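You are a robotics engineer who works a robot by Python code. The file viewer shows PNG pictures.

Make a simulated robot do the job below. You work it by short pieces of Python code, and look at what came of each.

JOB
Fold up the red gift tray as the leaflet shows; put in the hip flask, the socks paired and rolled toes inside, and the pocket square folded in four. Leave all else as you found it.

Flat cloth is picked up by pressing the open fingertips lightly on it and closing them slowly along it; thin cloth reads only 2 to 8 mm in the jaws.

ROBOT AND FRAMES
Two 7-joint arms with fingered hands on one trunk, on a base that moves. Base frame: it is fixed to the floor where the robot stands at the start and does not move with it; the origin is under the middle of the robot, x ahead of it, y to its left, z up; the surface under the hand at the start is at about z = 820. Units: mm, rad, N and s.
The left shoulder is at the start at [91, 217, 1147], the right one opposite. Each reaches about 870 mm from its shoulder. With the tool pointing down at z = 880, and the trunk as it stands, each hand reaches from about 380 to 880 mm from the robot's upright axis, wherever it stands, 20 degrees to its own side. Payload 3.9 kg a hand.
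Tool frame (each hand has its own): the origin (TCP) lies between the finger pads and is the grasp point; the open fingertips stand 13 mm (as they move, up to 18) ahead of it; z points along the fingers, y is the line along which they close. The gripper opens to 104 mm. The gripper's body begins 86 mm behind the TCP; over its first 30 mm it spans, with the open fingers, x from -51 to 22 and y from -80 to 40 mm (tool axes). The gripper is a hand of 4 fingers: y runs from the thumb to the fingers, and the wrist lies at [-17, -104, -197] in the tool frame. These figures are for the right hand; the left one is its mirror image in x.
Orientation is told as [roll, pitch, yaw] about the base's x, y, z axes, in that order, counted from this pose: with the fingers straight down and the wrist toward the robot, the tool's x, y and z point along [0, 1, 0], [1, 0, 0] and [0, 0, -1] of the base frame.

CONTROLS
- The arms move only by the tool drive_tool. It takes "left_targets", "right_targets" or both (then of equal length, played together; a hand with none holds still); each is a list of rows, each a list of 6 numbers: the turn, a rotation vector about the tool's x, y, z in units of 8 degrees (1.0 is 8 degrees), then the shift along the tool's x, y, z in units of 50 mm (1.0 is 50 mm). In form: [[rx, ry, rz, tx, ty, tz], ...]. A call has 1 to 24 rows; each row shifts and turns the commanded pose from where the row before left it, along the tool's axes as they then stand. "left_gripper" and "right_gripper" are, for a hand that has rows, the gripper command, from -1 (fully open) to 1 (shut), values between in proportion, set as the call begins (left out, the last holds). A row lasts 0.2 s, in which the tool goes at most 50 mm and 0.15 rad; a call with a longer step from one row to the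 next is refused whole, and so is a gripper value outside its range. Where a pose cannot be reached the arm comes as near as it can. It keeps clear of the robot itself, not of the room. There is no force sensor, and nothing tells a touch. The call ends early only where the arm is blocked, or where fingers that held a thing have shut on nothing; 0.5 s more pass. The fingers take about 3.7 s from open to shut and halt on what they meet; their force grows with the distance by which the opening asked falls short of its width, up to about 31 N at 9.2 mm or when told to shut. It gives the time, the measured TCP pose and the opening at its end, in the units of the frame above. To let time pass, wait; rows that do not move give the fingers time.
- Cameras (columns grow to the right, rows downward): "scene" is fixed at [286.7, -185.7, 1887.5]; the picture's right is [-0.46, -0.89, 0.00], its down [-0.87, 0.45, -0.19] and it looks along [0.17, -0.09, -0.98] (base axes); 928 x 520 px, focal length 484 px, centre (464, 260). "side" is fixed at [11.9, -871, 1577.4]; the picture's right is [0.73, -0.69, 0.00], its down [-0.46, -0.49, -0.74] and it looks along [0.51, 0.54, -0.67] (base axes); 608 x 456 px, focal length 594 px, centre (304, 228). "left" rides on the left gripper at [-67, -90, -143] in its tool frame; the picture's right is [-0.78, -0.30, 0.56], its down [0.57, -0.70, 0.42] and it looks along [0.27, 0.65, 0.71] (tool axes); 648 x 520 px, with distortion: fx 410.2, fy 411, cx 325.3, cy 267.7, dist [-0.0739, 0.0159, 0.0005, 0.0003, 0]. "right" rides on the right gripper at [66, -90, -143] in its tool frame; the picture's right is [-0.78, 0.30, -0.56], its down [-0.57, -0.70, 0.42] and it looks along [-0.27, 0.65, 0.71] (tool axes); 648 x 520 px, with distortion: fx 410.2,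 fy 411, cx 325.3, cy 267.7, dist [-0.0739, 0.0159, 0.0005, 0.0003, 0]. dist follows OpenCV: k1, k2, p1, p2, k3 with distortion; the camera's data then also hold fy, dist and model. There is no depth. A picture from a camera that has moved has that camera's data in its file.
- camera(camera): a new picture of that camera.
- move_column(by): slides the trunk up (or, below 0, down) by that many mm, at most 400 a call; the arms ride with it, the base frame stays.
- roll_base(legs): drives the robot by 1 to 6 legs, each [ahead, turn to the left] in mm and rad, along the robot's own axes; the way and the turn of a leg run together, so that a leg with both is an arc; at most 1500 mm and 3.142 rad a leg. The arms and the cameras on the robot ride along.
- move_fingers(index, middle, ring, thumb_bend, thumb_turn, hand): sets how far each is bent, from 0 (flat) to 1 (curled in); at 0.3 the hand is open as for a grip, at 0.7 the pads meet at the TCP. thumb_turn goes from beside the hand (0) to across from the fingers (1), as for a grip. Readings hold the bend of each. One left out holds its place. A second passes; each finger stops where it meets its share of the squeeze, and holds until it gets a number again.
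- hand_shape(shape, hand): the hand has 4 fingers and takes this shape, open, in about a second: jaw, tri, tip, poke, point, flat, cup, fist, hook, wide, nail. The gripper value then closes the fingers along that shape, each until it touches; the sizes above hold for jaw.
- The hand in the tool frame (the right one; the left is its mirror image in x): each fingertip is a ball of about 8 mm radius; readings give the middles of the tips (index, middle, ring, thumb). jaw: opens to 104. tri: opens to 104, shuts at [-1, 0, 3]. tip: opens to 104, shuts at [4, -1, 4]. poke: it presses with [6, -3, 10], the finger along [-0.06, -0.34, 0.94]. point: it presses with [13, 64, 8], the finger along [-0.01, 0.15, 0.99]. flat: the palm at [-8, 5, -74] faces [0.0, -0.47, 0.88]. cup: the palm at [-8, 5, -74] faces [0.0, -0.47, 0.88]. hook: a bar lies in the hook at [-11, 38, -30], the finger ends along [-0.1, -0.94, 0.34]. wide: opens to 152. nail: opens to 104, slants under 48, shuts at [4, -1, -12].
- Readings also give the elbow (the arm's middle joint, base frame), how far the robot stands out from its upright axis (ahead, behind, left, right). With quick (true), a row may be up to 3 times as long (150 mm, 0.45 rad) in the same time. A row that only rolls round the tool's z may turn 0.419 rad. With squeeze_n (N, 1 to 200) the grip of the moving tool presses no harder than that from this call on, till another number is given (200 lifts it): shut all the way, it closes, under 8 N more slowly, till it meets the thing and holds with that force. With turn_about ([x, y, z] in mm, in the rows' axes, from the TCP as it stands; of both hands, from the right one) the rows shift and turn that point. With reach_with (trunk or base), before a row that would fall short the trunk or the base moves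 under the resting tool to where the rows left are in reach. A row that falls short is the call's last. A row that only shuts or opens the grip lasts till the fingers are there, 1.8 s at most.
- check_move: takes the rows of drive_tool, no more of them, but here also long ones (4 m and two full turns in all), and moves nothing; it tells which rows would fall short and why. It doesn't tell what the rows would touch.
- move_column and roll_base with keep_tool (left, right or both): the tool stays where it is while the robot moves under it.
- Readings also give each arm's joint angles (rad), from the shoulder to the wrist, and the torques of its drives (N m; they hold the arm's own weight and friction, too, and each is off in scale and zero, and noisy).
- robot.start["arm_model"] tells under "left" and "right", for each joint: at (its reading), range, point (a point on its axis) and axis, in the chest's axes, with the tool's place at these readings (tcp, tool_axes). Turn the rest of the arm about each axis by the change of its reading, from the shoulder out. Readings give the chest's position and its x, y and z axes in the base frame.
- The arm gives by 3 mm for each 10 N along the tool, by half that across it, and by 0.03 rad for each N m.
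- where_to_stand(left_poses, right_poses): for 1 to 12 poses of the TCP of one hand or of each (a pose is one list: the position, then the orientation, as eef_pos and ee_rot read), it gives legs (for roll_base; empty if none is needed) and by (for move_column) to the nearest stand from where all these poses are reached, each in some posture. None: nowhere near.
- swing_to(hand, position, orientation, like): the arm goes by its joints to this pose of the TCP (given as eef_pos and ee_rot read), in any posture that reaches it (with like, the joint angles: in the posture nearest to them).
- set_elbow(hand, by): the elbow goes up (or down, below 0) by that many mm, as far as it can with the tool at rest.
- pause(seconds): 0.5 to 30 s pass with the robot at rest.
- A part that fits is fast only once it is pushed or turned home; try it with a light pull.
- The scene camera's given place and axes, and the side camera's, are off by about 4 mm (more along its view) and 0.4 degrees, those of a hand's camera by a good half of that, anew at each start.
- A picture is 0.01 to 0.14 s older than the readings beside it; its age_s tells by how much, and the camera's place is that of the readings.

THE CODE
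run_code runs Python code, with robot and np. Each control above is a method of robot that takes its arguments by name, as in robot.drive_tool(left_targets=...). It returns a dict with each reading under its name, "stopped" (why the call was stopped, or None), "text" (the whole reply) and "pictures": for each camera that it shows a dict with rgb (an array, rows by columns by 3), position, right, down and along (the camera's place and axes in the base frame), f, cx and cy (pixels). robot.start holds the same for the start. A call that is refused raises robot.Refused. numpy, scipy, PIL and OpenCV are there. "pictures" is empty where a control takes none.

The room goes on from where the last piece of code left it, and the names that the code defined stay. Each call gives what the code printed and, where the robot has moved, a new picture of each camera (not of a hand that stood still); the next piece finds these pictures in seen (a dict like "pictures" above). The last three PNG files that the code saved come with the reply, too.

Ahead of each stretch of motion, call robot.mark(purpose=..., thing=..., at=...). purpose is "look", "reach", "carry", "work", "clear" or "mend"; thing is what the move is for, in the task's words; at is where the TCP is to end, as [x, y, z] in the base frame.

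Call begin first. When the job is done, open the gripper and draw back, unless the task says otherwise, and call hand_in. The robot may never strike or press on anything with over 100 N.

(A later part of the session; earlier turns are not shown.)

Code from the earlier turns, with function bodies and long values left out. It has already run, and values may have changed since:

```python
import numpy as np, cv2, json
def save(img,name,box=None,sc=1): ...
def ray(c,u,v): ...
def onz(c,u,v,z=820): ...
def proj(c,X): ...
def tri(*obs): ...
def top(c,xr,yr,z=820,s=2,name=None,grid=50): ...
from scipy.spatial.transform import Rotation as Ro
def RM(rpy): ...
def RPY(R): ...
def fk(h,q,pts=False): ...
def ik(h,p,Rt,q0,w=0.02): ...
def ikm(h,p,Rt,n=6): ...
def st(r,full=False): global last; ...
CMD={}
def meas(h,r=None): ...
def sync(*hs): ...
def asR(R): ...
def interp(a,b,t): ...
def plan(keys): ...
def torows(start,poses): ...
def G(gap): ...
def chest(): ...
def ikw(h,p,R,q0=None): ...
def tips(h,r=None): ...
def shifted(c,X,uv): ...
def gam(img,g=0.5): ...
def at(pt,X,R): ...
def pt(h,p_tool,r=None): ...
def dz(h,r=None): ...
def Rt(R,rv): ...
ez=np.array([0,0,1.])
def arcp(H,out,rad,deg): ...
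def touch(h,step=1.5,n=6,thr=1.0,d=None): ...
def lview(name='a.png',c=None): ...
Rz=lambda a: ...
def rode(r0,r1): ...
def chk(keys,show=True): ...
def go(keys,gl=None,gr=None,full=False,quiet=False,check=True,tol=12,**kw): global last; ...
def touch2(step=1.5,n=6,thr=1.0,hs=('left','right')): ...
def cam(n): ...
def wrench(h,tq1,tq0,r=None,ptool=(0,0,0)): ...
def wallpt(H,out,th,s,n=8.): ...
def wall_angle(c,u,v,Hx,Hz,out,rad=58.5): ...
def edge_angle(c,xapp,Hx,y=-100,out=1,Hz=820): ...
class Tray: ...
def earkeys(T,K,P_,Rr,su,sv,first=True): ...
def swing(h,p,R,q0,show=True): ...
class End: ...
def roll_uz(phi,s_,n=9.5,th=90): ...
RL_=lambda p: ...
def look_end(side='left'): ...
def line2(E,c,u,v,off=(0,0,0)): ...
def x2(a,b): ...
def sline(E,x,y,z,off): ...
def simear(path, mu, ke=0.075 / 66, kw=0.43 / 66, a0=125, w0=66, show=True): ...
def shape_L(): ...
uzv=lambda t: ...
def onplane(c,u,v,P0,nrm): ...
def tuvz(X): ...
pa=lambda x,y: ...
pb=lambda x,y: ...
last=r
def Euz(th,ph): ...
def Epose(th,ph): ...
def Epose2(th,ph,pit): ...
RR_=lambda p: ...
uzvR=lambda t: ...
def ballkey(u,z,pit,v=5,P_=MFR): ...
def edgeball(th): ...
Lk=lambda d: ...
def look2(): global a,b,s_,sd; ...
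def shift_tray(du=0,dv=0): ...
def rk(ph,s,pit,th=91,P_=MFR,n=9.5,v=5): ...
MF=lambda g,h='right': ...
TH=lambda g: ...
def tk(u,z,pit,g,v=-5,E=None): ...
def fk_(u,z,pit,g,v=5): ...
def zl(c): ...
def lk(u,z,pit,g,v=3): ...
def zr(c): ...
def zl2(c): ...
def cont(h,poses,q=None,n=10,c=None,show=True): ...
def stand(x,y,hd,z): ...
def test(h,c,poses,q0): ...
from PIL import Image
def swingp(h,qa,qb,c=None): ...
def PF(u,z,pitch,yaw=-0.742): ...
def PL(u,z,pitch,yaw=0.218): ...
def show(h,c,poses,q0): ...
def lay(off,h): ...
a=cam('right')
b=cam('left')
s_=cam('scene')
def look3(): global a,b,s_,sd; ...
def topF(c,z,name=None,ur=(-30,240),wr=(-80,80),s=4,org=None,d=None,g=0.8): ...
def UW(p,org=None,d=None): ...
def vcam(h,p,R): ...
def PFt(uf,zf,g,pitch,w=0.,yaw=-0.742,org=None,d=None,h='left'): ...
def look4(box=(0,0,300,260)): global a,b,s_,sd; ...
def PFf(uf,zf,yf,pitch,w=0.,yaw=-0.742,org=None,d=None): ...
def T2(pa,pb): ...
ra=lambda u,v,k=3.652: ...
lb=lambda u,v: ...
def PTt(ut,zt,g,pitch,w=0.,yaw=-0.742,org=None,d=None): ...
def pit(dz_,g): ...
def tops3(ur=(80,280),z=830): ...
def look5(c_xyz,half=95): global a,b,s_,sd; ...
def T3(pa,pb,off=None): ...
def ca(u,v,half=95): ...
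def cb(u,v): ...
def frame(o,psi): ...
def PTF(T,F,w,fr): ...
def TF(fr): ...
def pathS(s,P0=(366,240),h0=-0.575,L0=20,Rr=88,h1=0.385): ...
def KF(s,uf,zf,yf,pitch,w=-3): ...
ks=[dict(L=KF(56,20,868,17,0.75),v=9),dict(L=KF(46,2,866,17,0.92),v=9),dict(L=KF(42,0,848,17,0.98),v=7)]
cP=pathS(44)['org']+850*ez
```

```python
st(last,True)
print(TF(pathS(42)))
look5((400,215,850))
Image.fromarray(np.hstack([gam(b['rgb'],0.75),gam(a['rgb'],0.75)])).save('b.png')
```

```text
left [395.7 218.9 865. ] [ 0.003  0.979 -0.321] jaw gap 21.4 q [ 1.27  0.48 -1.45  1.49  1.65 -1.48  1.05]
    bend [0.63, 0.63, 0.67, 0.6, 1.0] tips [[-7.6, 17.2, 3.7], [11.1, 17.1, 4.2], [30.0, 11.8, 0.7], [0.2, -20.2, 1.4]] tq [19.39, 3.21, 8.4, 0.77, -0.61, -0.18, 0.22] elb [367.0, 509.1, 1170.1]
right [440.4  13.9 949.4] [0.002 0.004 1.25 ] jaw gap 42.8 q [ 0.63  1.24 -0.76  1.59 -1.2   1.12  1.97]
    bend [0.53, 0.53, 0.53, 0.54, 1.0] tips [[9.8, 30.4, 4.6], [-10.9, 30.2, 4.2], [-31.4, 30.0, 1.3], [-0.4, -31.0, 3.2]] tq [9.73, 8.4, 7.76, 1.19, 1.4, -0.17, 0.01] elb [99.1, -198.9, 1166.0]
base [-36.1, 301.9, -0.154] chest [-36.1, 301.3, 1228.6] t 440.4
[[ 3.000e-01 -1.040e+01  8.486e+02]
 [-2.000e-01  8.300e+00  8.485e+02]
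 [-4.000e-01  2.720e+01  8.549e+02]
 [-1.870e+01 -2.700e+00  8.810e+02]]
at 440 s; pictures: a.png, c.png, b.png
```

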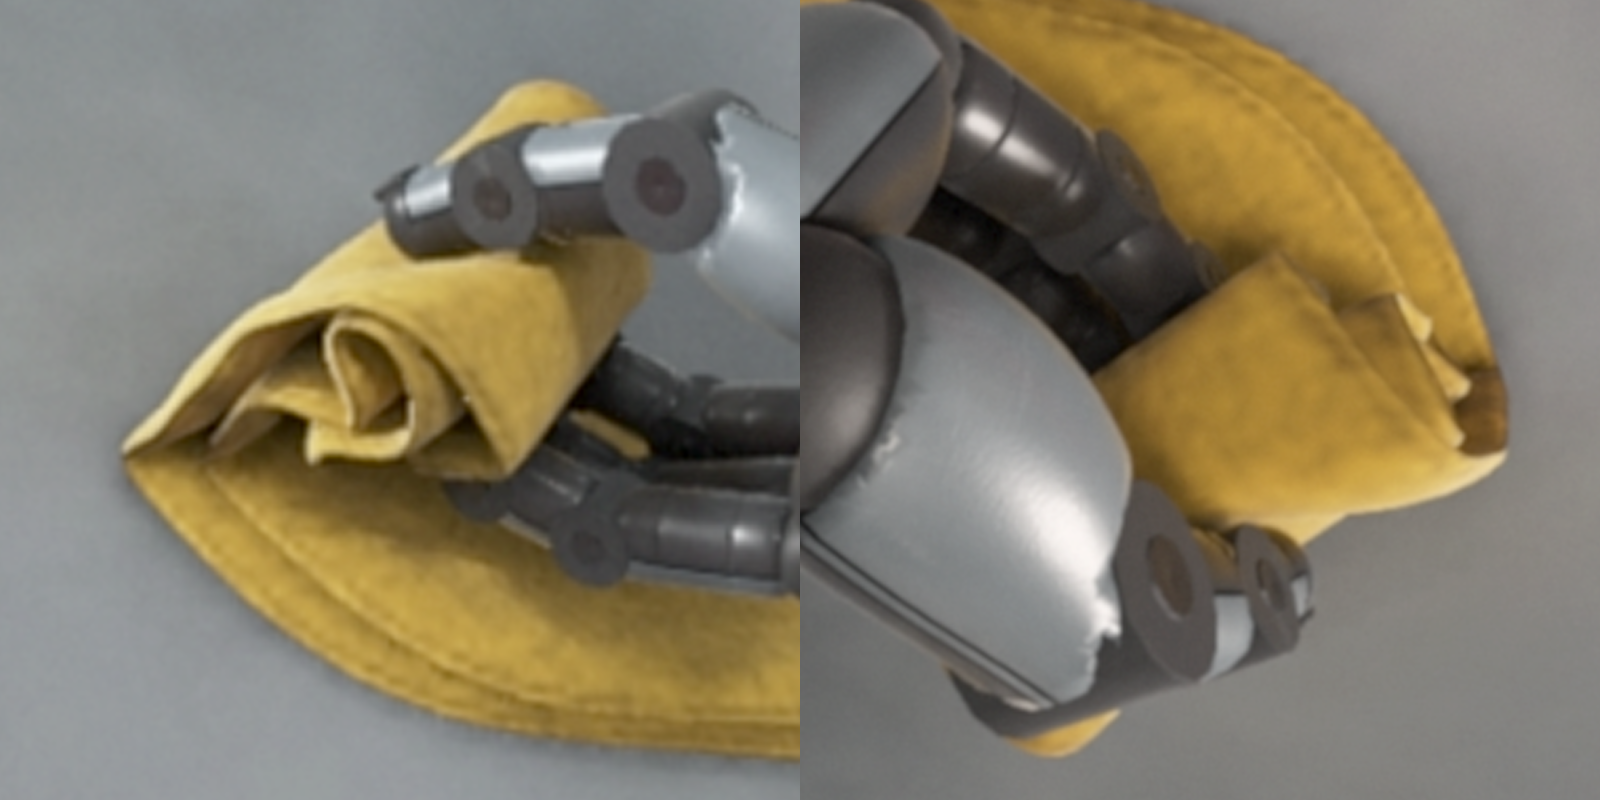

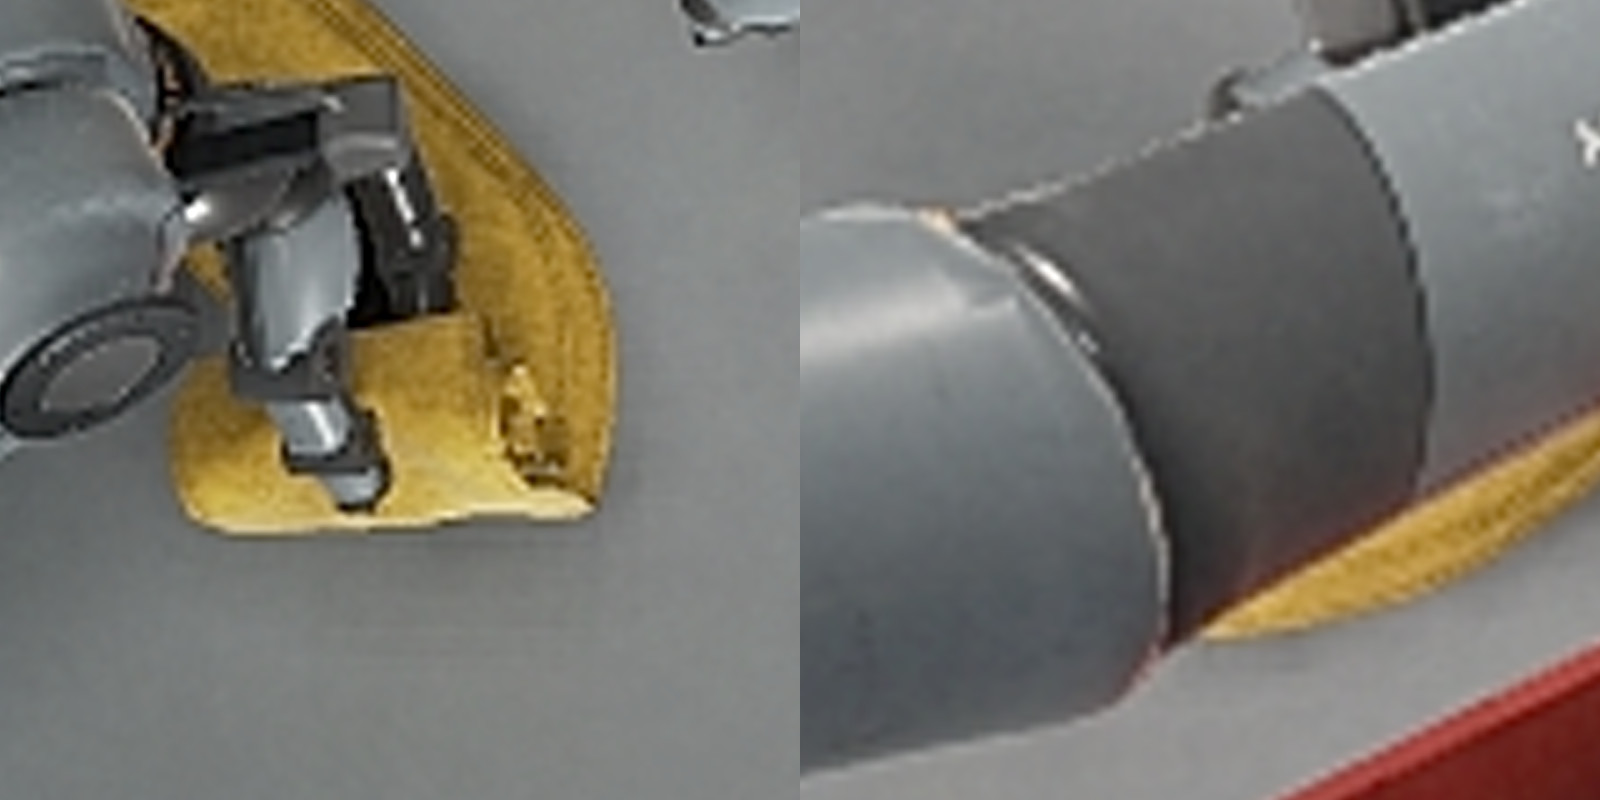

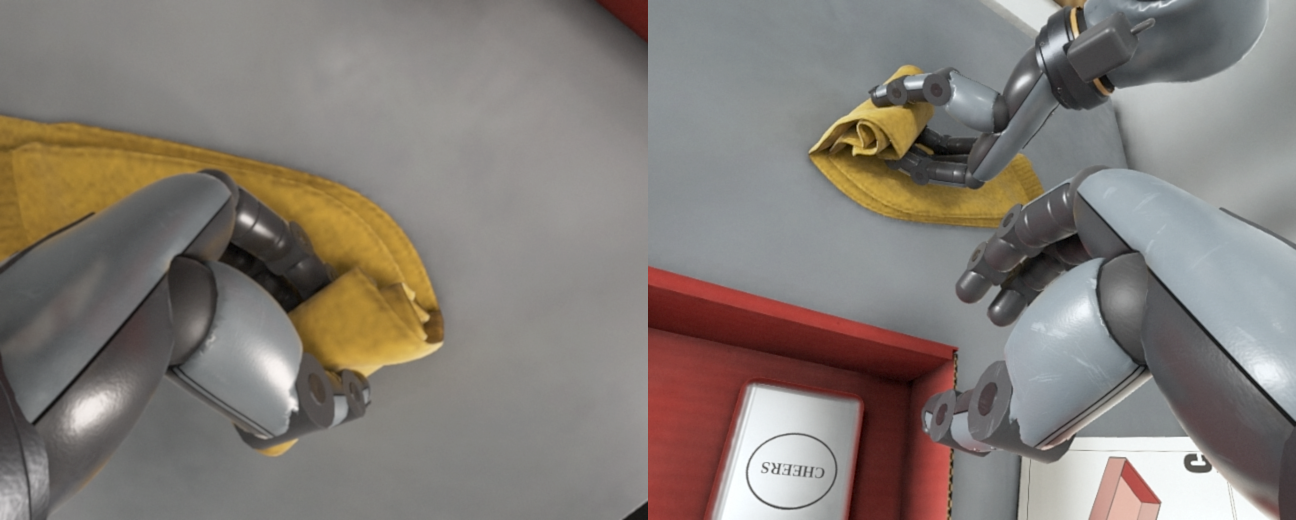

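```python
robot.mark(purpose='work',thing='socks: lay the roll down and slide the fingers out',at=KF(60,50,840,32,.62)[0].tolist())
r=go([dict(L=KF(54,3,841,17,0.88),n=3)])
print(TF(pathS(54)))
r=go([dict(L=KF(56,7,840,21,.86),n=3),dict(L=KF(58,26,840,28,.76),n=3),dict(L=KF(60,48,840,33,.64),n=3)],gl=G(62))
print(TF(pathS(60)))
look5((410,212,845))
Image.fromarray(np.hstack([gam(b['rgb'],0.75),gam(a['rgb'],0.75)])).save('b.png')
```

```text
left [408.9 214.8 857.1] [-0.004  0.88  -0.193] err [-0.2  0.4  0.3] [-0.003  0.    -0.001] gap 21.4 q [ 1.25  0.54 -1.46  1.56  1.57 -1.39  1.2 ]
[[  3.3 -10.3 841.5]
 [  2.8   8.3 841.2]
 [  2.2  27.3 847.5]
 [-18.8  -2.4 871.8]]
left [443.6 210.2 863.7] [ 0.     0.637 -0.126] err [0.  0.5 0.6] [-0.    -0.003 -0.006] gap 63.4 q [ 1.29  0.61 -1.51  1.69  1.36 -1.28  1.39]
[[ 52.7 -12.9 837.9]
 [ 52.6   8.3 837.4]
 [ 55.3  30.2 840.3]
 [-10.   -2.4 884.6]]
at 444 s; pictures: scene, left, side, a.png, c.png, b.png
```

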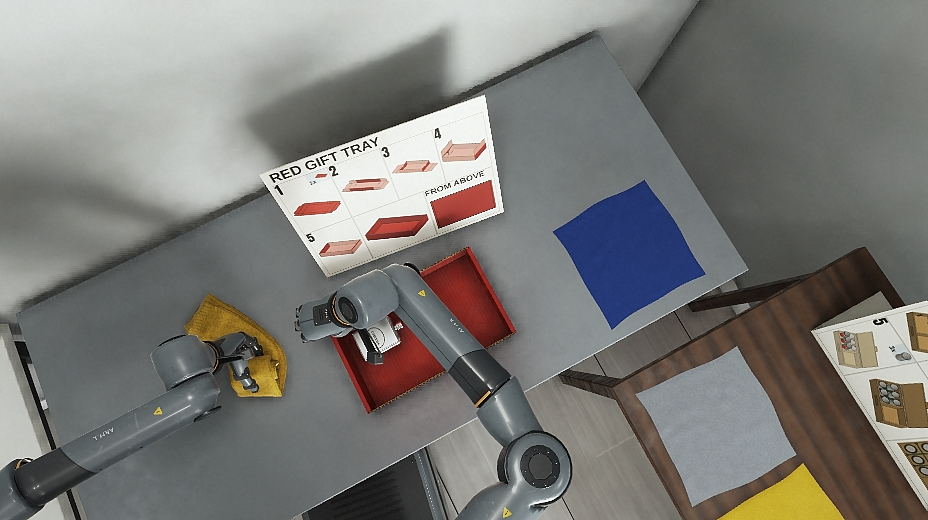

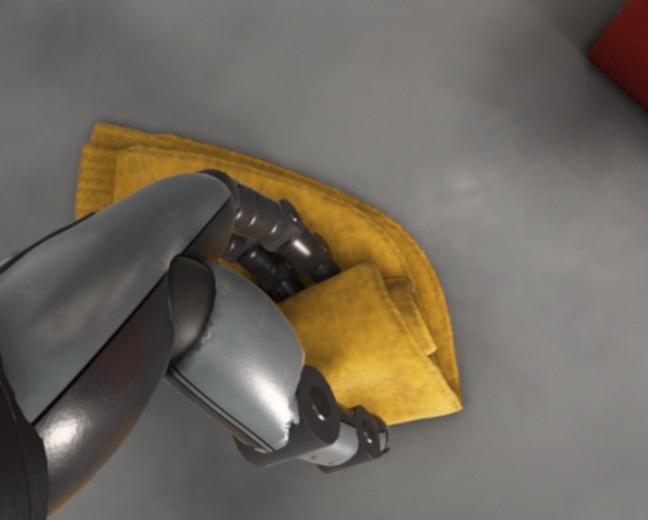

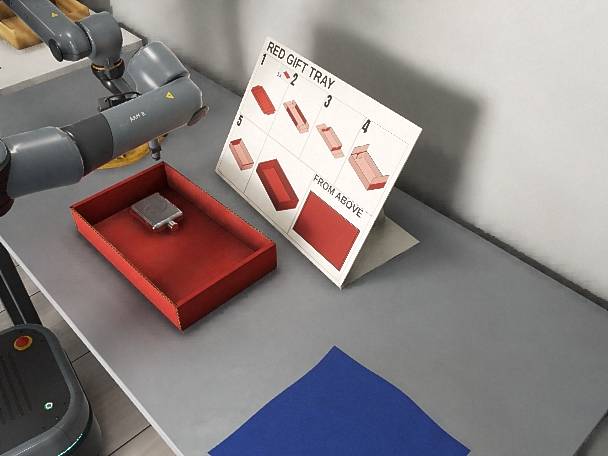

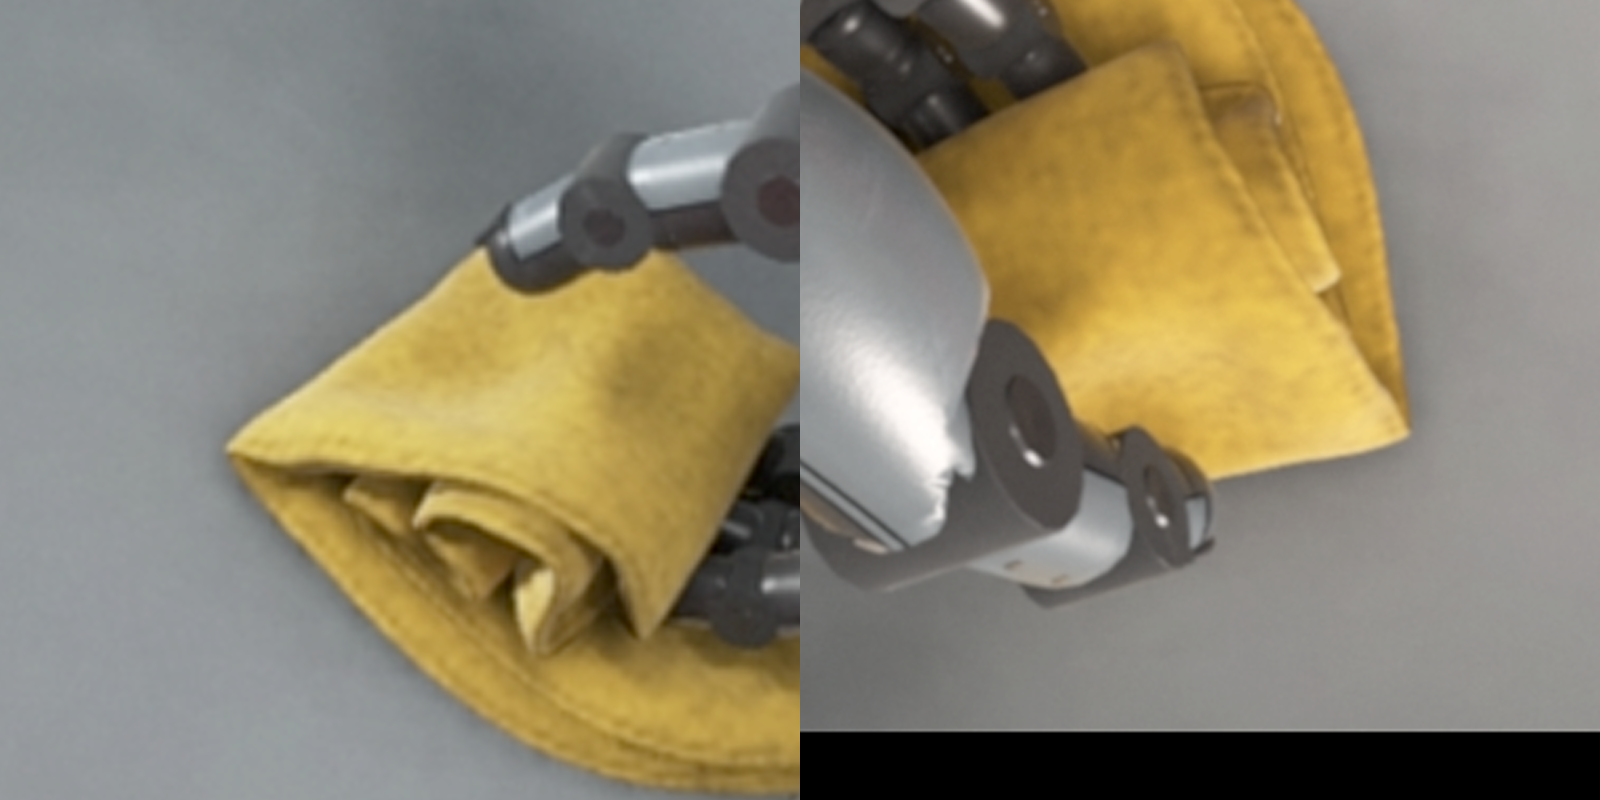

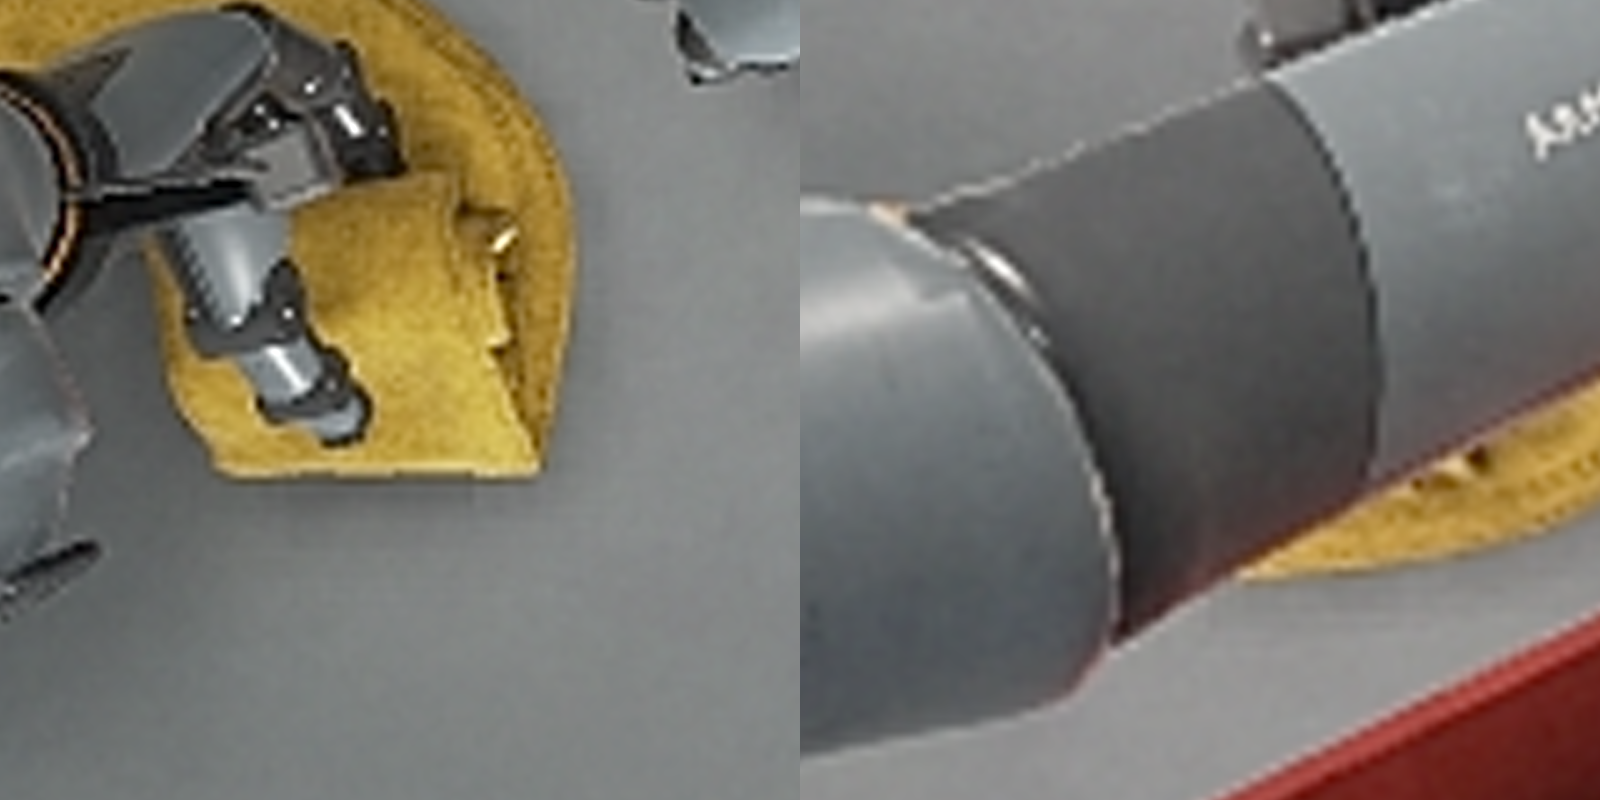

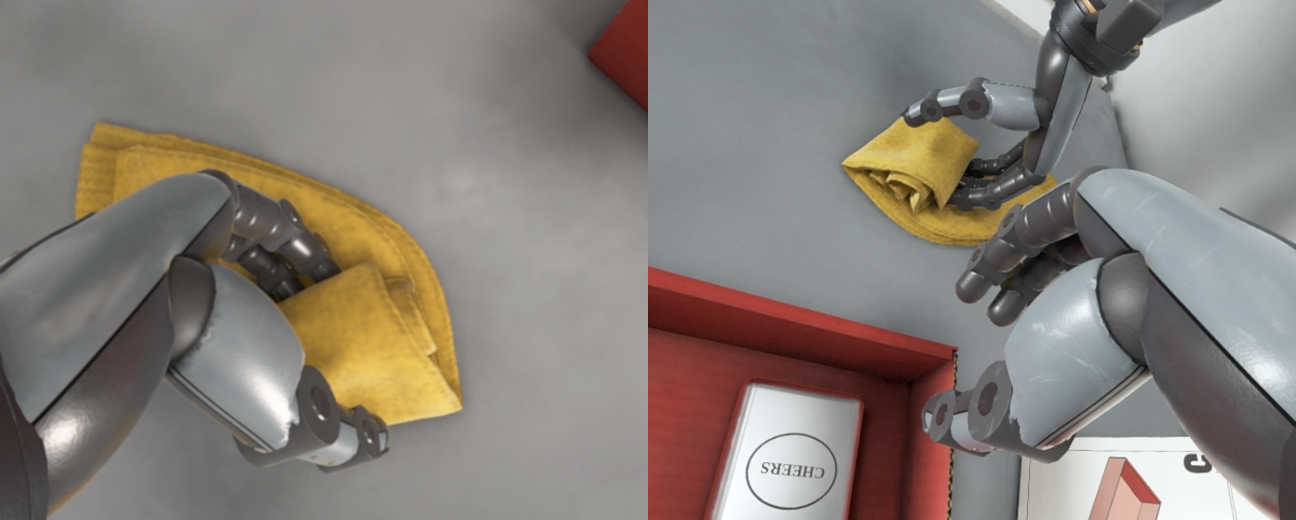

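```python
def tp3(fr,z=835,ur=(-70,130),wr=(-75,75),name='b.png',s=4):
    o_=fr['org']; d_=fr['d']
    Image.fromarray(np.hstack([topF(b,z,ur=ur,wr=wr,org=o_,d=d_,s=s),topF(s_,z+4,org=o_+[14,3,0],d=d_,ur=ur,wr=wr,s=s),topF(a,z+1,org=o_+[5,4,0],d=d_,ur=ur,wr=wr,s=s)])).save(name)
fr=pathS(60); print(fr)
tp3(fr,z=826,name='b.png'); tp3(fr,z=850,name='c.png')
# triangulate the outer rear corner and the front top corner
def pix(c,P,hf,px,py,off=0):
    u,v=proj(c,np.array(P,float)); return (u-hf+(px-off)*hf/400, v-hf+py*hf/400)
P=(410,212,845)
for nm,pa,pb in [('rear corner',(230,452),(1408,436)),('front right top',(640,636),(1180,48))]:
    ua=pix(a,P,95,*pa); ub=pix(b,P,150,*pb,off=800)
    print(nm,ua,ub)
```

```text
{'yaw': -0.12045454545454543, 'org': array([420.06692213, 215.60986436,   0.        ]), 'd': array([ 0.99275412, -0.12016347,  0.        ])}
rear corner (np.float64(194.028351682547), np.float64(164.40115739023165)) (np.float64(461.65758675082884), np.float64(408.7261839338904))
front right top (np.float64(291.403351682547), np.float64(208.10115739023166)) (np.float64(376.15758675082884), np.float64(263.2261839338904))
at 444 s; pictures: b.png, c.png
```

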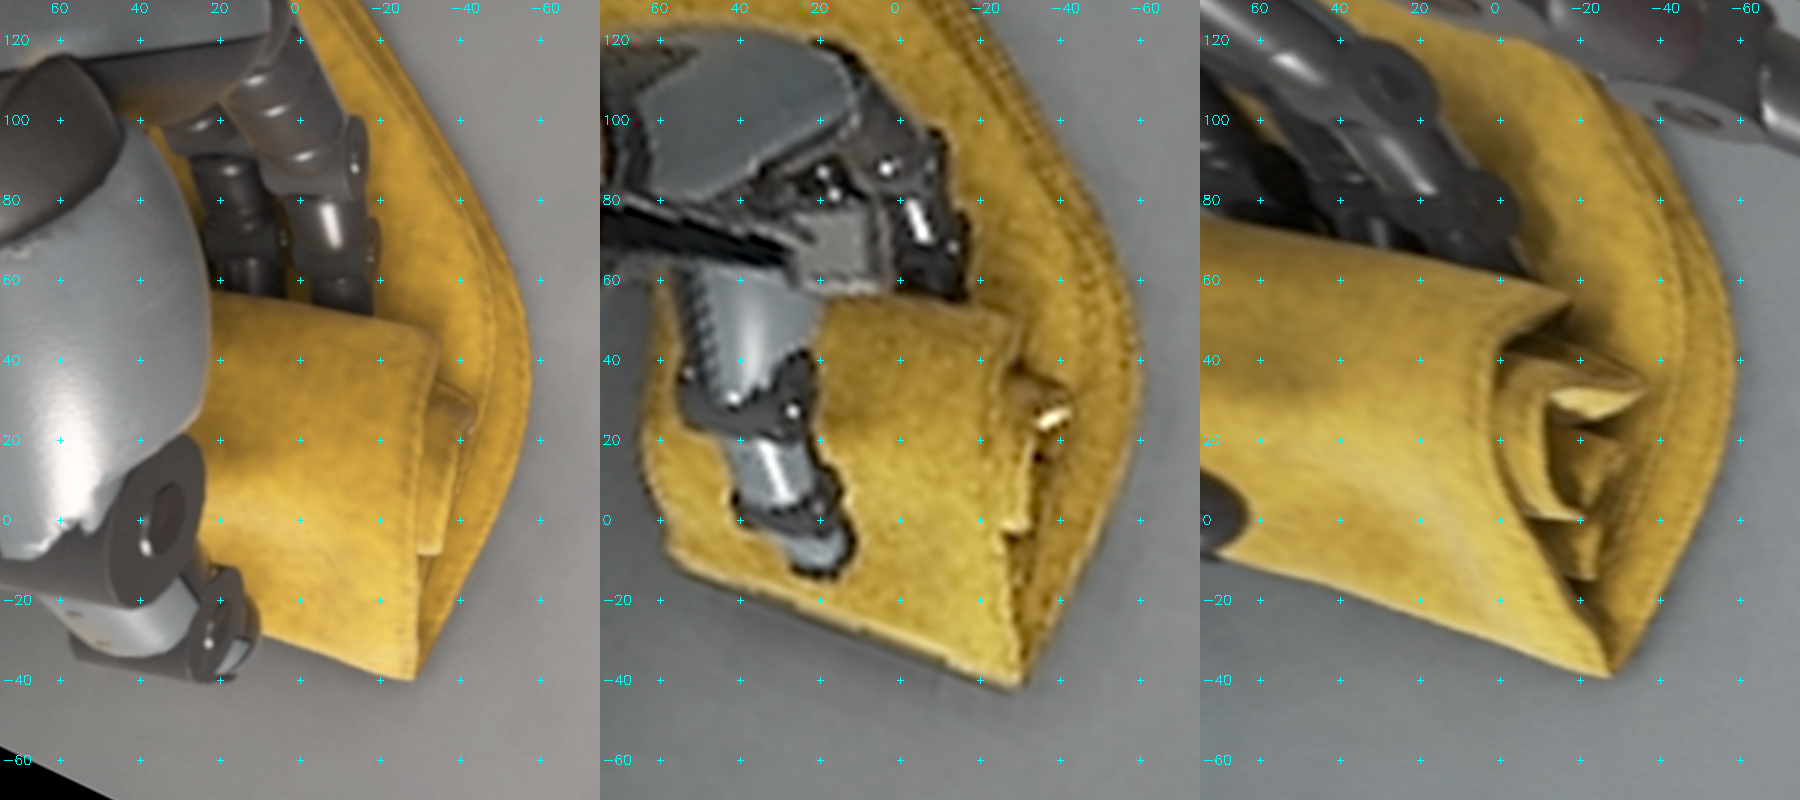

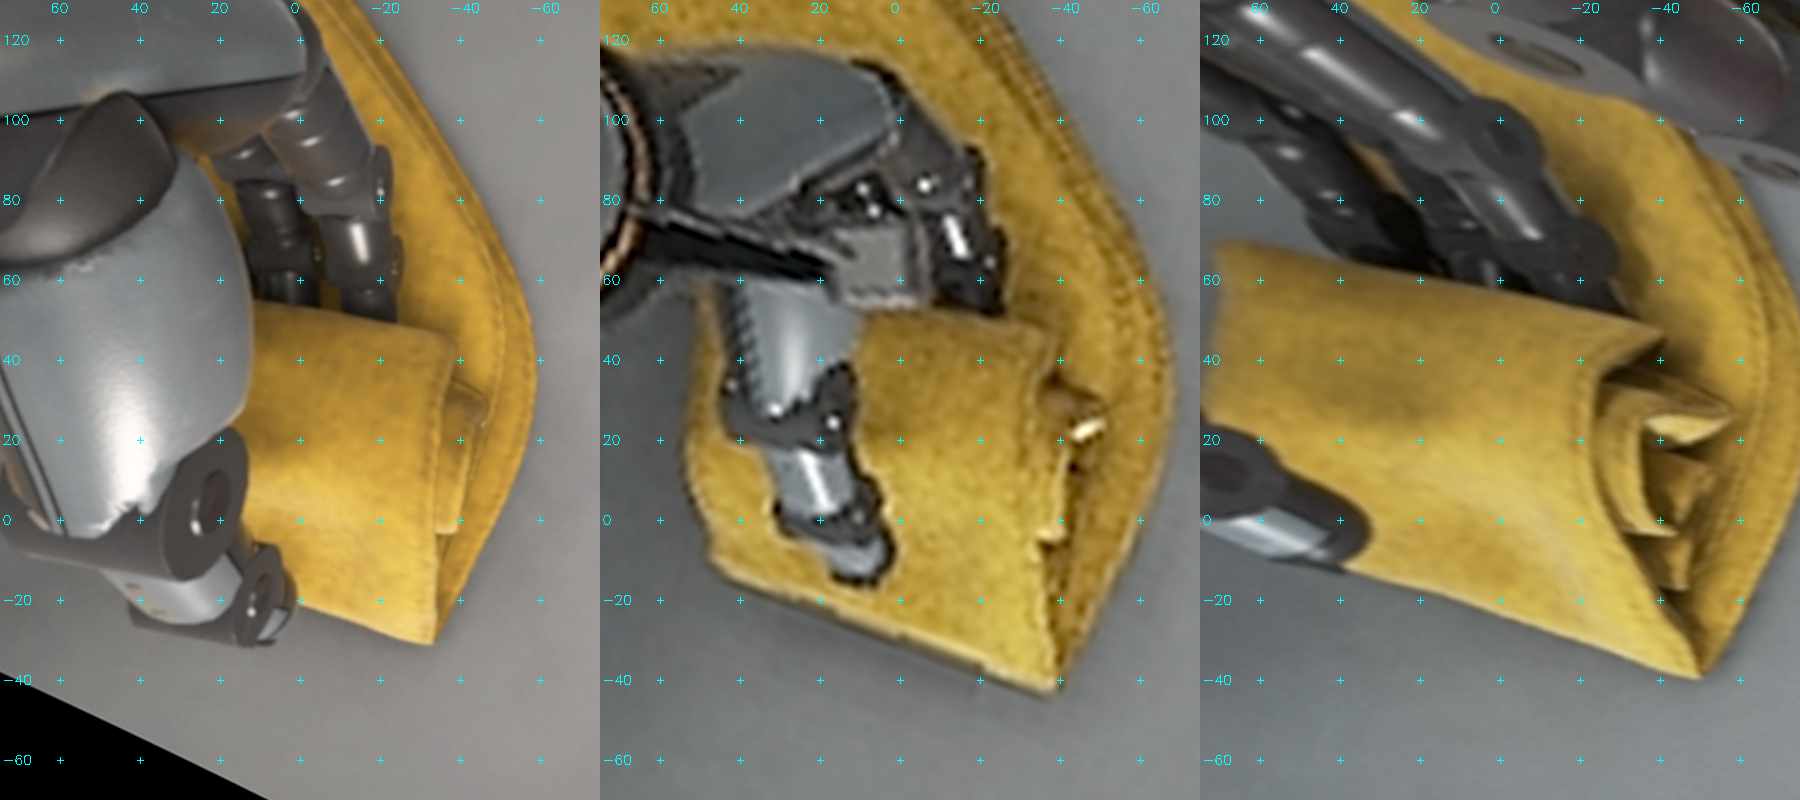

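```python
f60=pathS(60)
fc=frame((450.8,219.9),-0.30)
def TFp(T,F,w,fr,D=None):
    "pose from thumb tip centre T and direction to F, for tip distance D"
    T=np.array(T,float);F=np.array(F,float)
    if D is not None: F=T+(F-T)*D/np.linalg.norm(F-T)
    return PTF(T,F,w,fr)
print(TF(fc))
K1=PFt(36,841,63.4,0.50,-6,**fc)
K2=PFt(42,853,63.4,0.10,-4,**fc)
K3=TFp((-36,840),(41,859),-4,fc,79.4)
print(K1[0],K2[0],K3[0],Ro.from_matrix(K3[1]).as_rotvec())
robot.mark(purpose='work',thing='socks: grip the roll for the next turn',at=K3[0].tolist())
r=go([dict(L=K1,n=2),dict(L=K2,n=3),dict(L=K3,n=3)])
print(TF(fc))
look5((445,218,845))
Image.fromarray(np.hstack([gam(b['rgb'],0.75),gam(a['rgb'],0.75)])).save('b.png')
```

```text
[[ 26.  -16.4 837.9]
 [ 22.2   4.4 837.4]
 [ 20.9  26.4 840.3]
 [-37.5 -17.4 884.6]]
[452.89708265 212.97078671 863.2396151 ] [453.35580613 214.92239011 861.04257072] [452.09787875 215.31151265 853.24678477] [2.35521342 1.73677054 0.22444201]
left [452.4 216.  852.9] [-0.002 -0.259 -0.299] err [ 0.3  0.7 -0.3] [-0.002 -0.001  0.   ] gap 63.0 q [ 1.11  0.74 -1.81  2.02 -0.01 -1.26  1.95]
[[ 40.8 -13.4 859.2]
 [ 41.    7.8 858.7]
 [ 40.3  29.6 862.5]
 [-35.   -3.4 839.4]]
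at 446 s; pictures: scene, left, side, a.png, c.png, b.png
```

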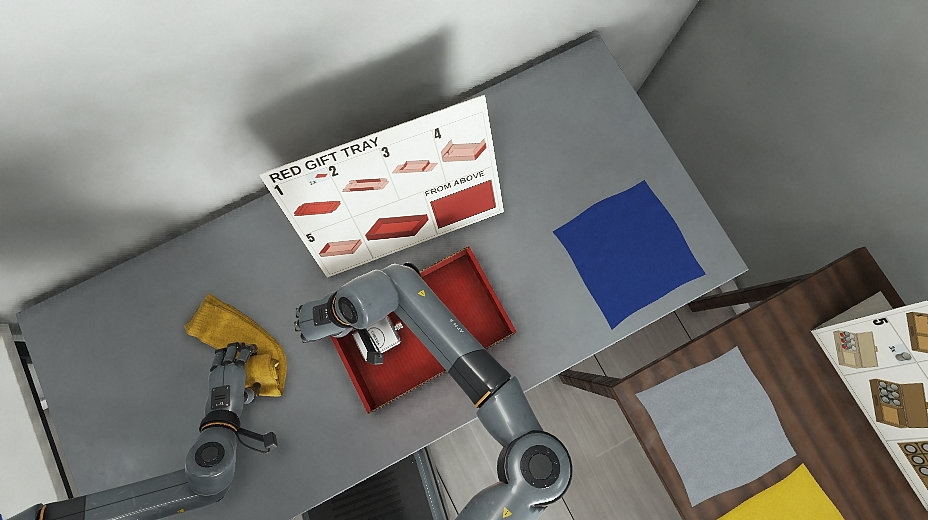

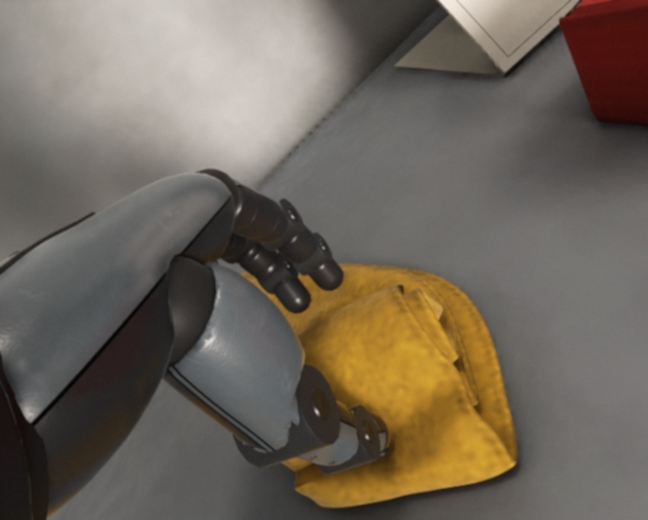

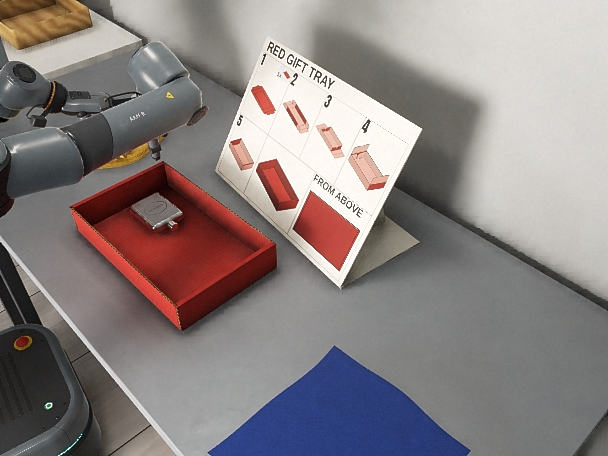

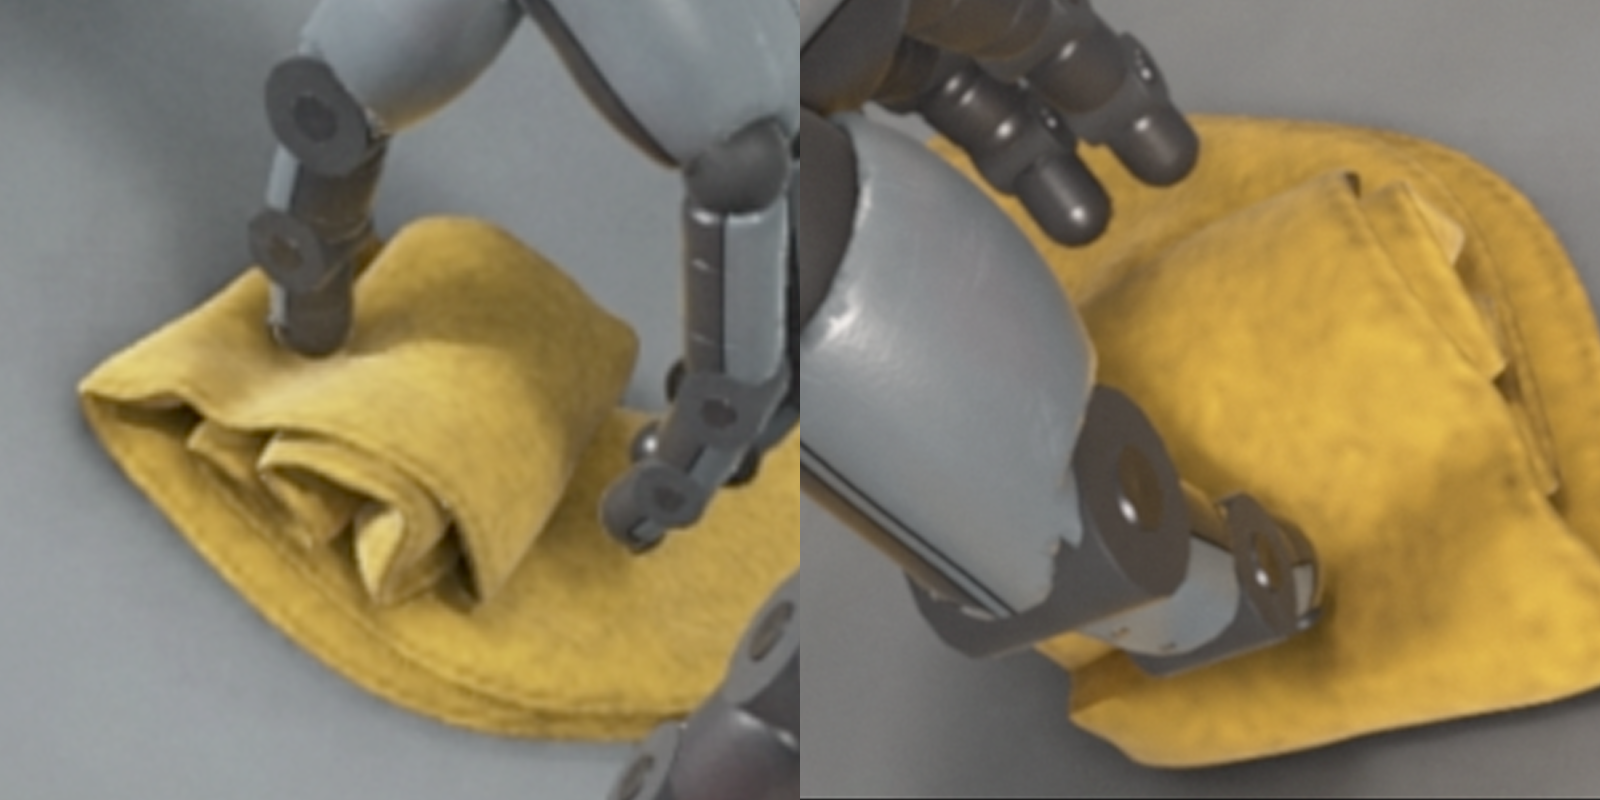

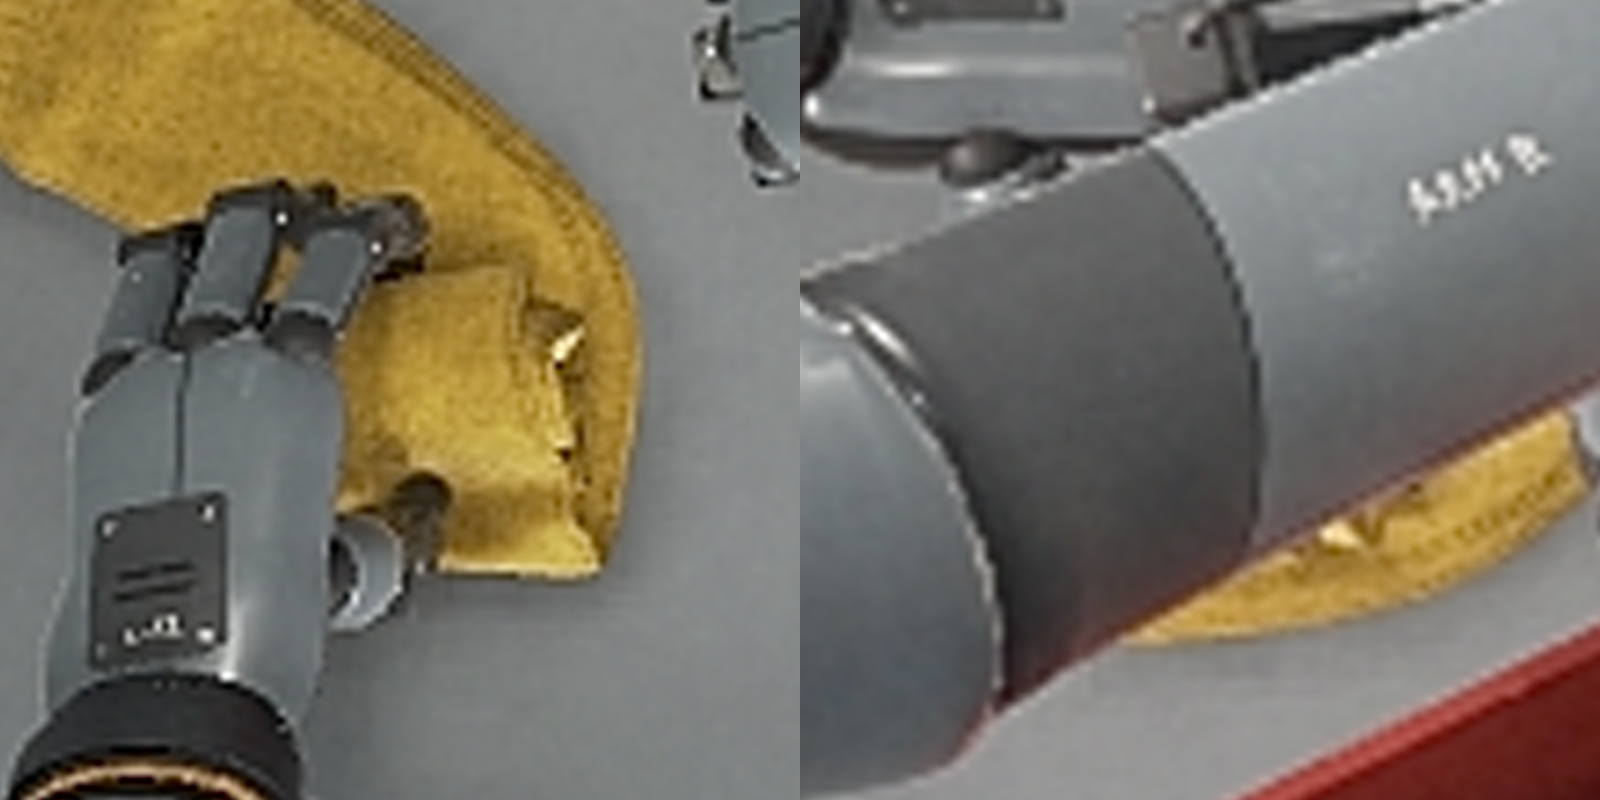

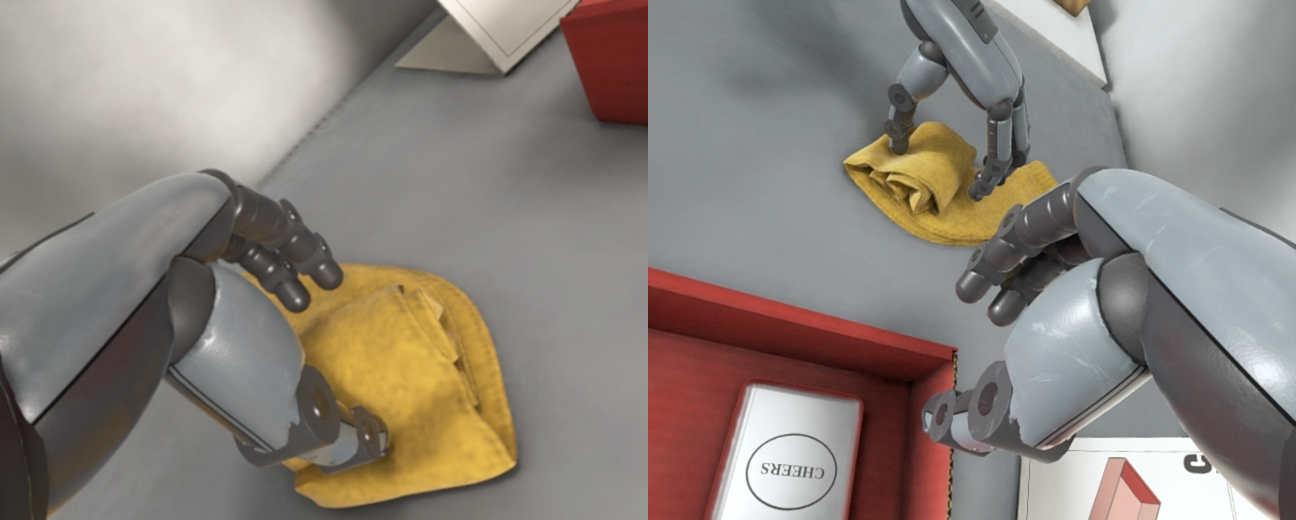

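```python
P=(445,218,845)
def tr2(pa,pb,P=None,half=95,fr=None):
    ua=pix(a,P,half,*pa); ub=pix(b,P,150,*pb,off=800)
    X,e=tri((a,*ua),(b,*ub)); return UW(X,fr['org'],fr['d']),e
print('index tip',tr2((628,512),(1160,145),P,fr=fc))
print('rear corner',tr2((82,388),(1620,675),P,fr=fc))
print('front corner A',tr2((482,598),(1358,176),P,fr=fc))
print('B rear top crease',tr2((258,462),(1555,490),P,fr=fc))
tp3(fc,z=826,ur=(-80,120),name='b.png'); tp3(fc,z=848,ur=(-80,120),name='c.png')
print(last['left_bend'],last['left_finger_gap'])
```

```text
index tip (array([ 44.3, -11.8, 860.7]), [4.2, 4.2])
rear corner (array([-59.7, -39.2, 825.2]), [3.2, 3.2])
front corner A (array([ 28.6, -38.7, 841.2]), [4.7, 4.7])
B rear top crease (array([-28.6, -38.7, 829.3]), [10.8, 10.8])
[0.46, 0.46, 0.46, 0.45, 0.99] 63.0
at 446 s; pictures: b.png, c.png
```

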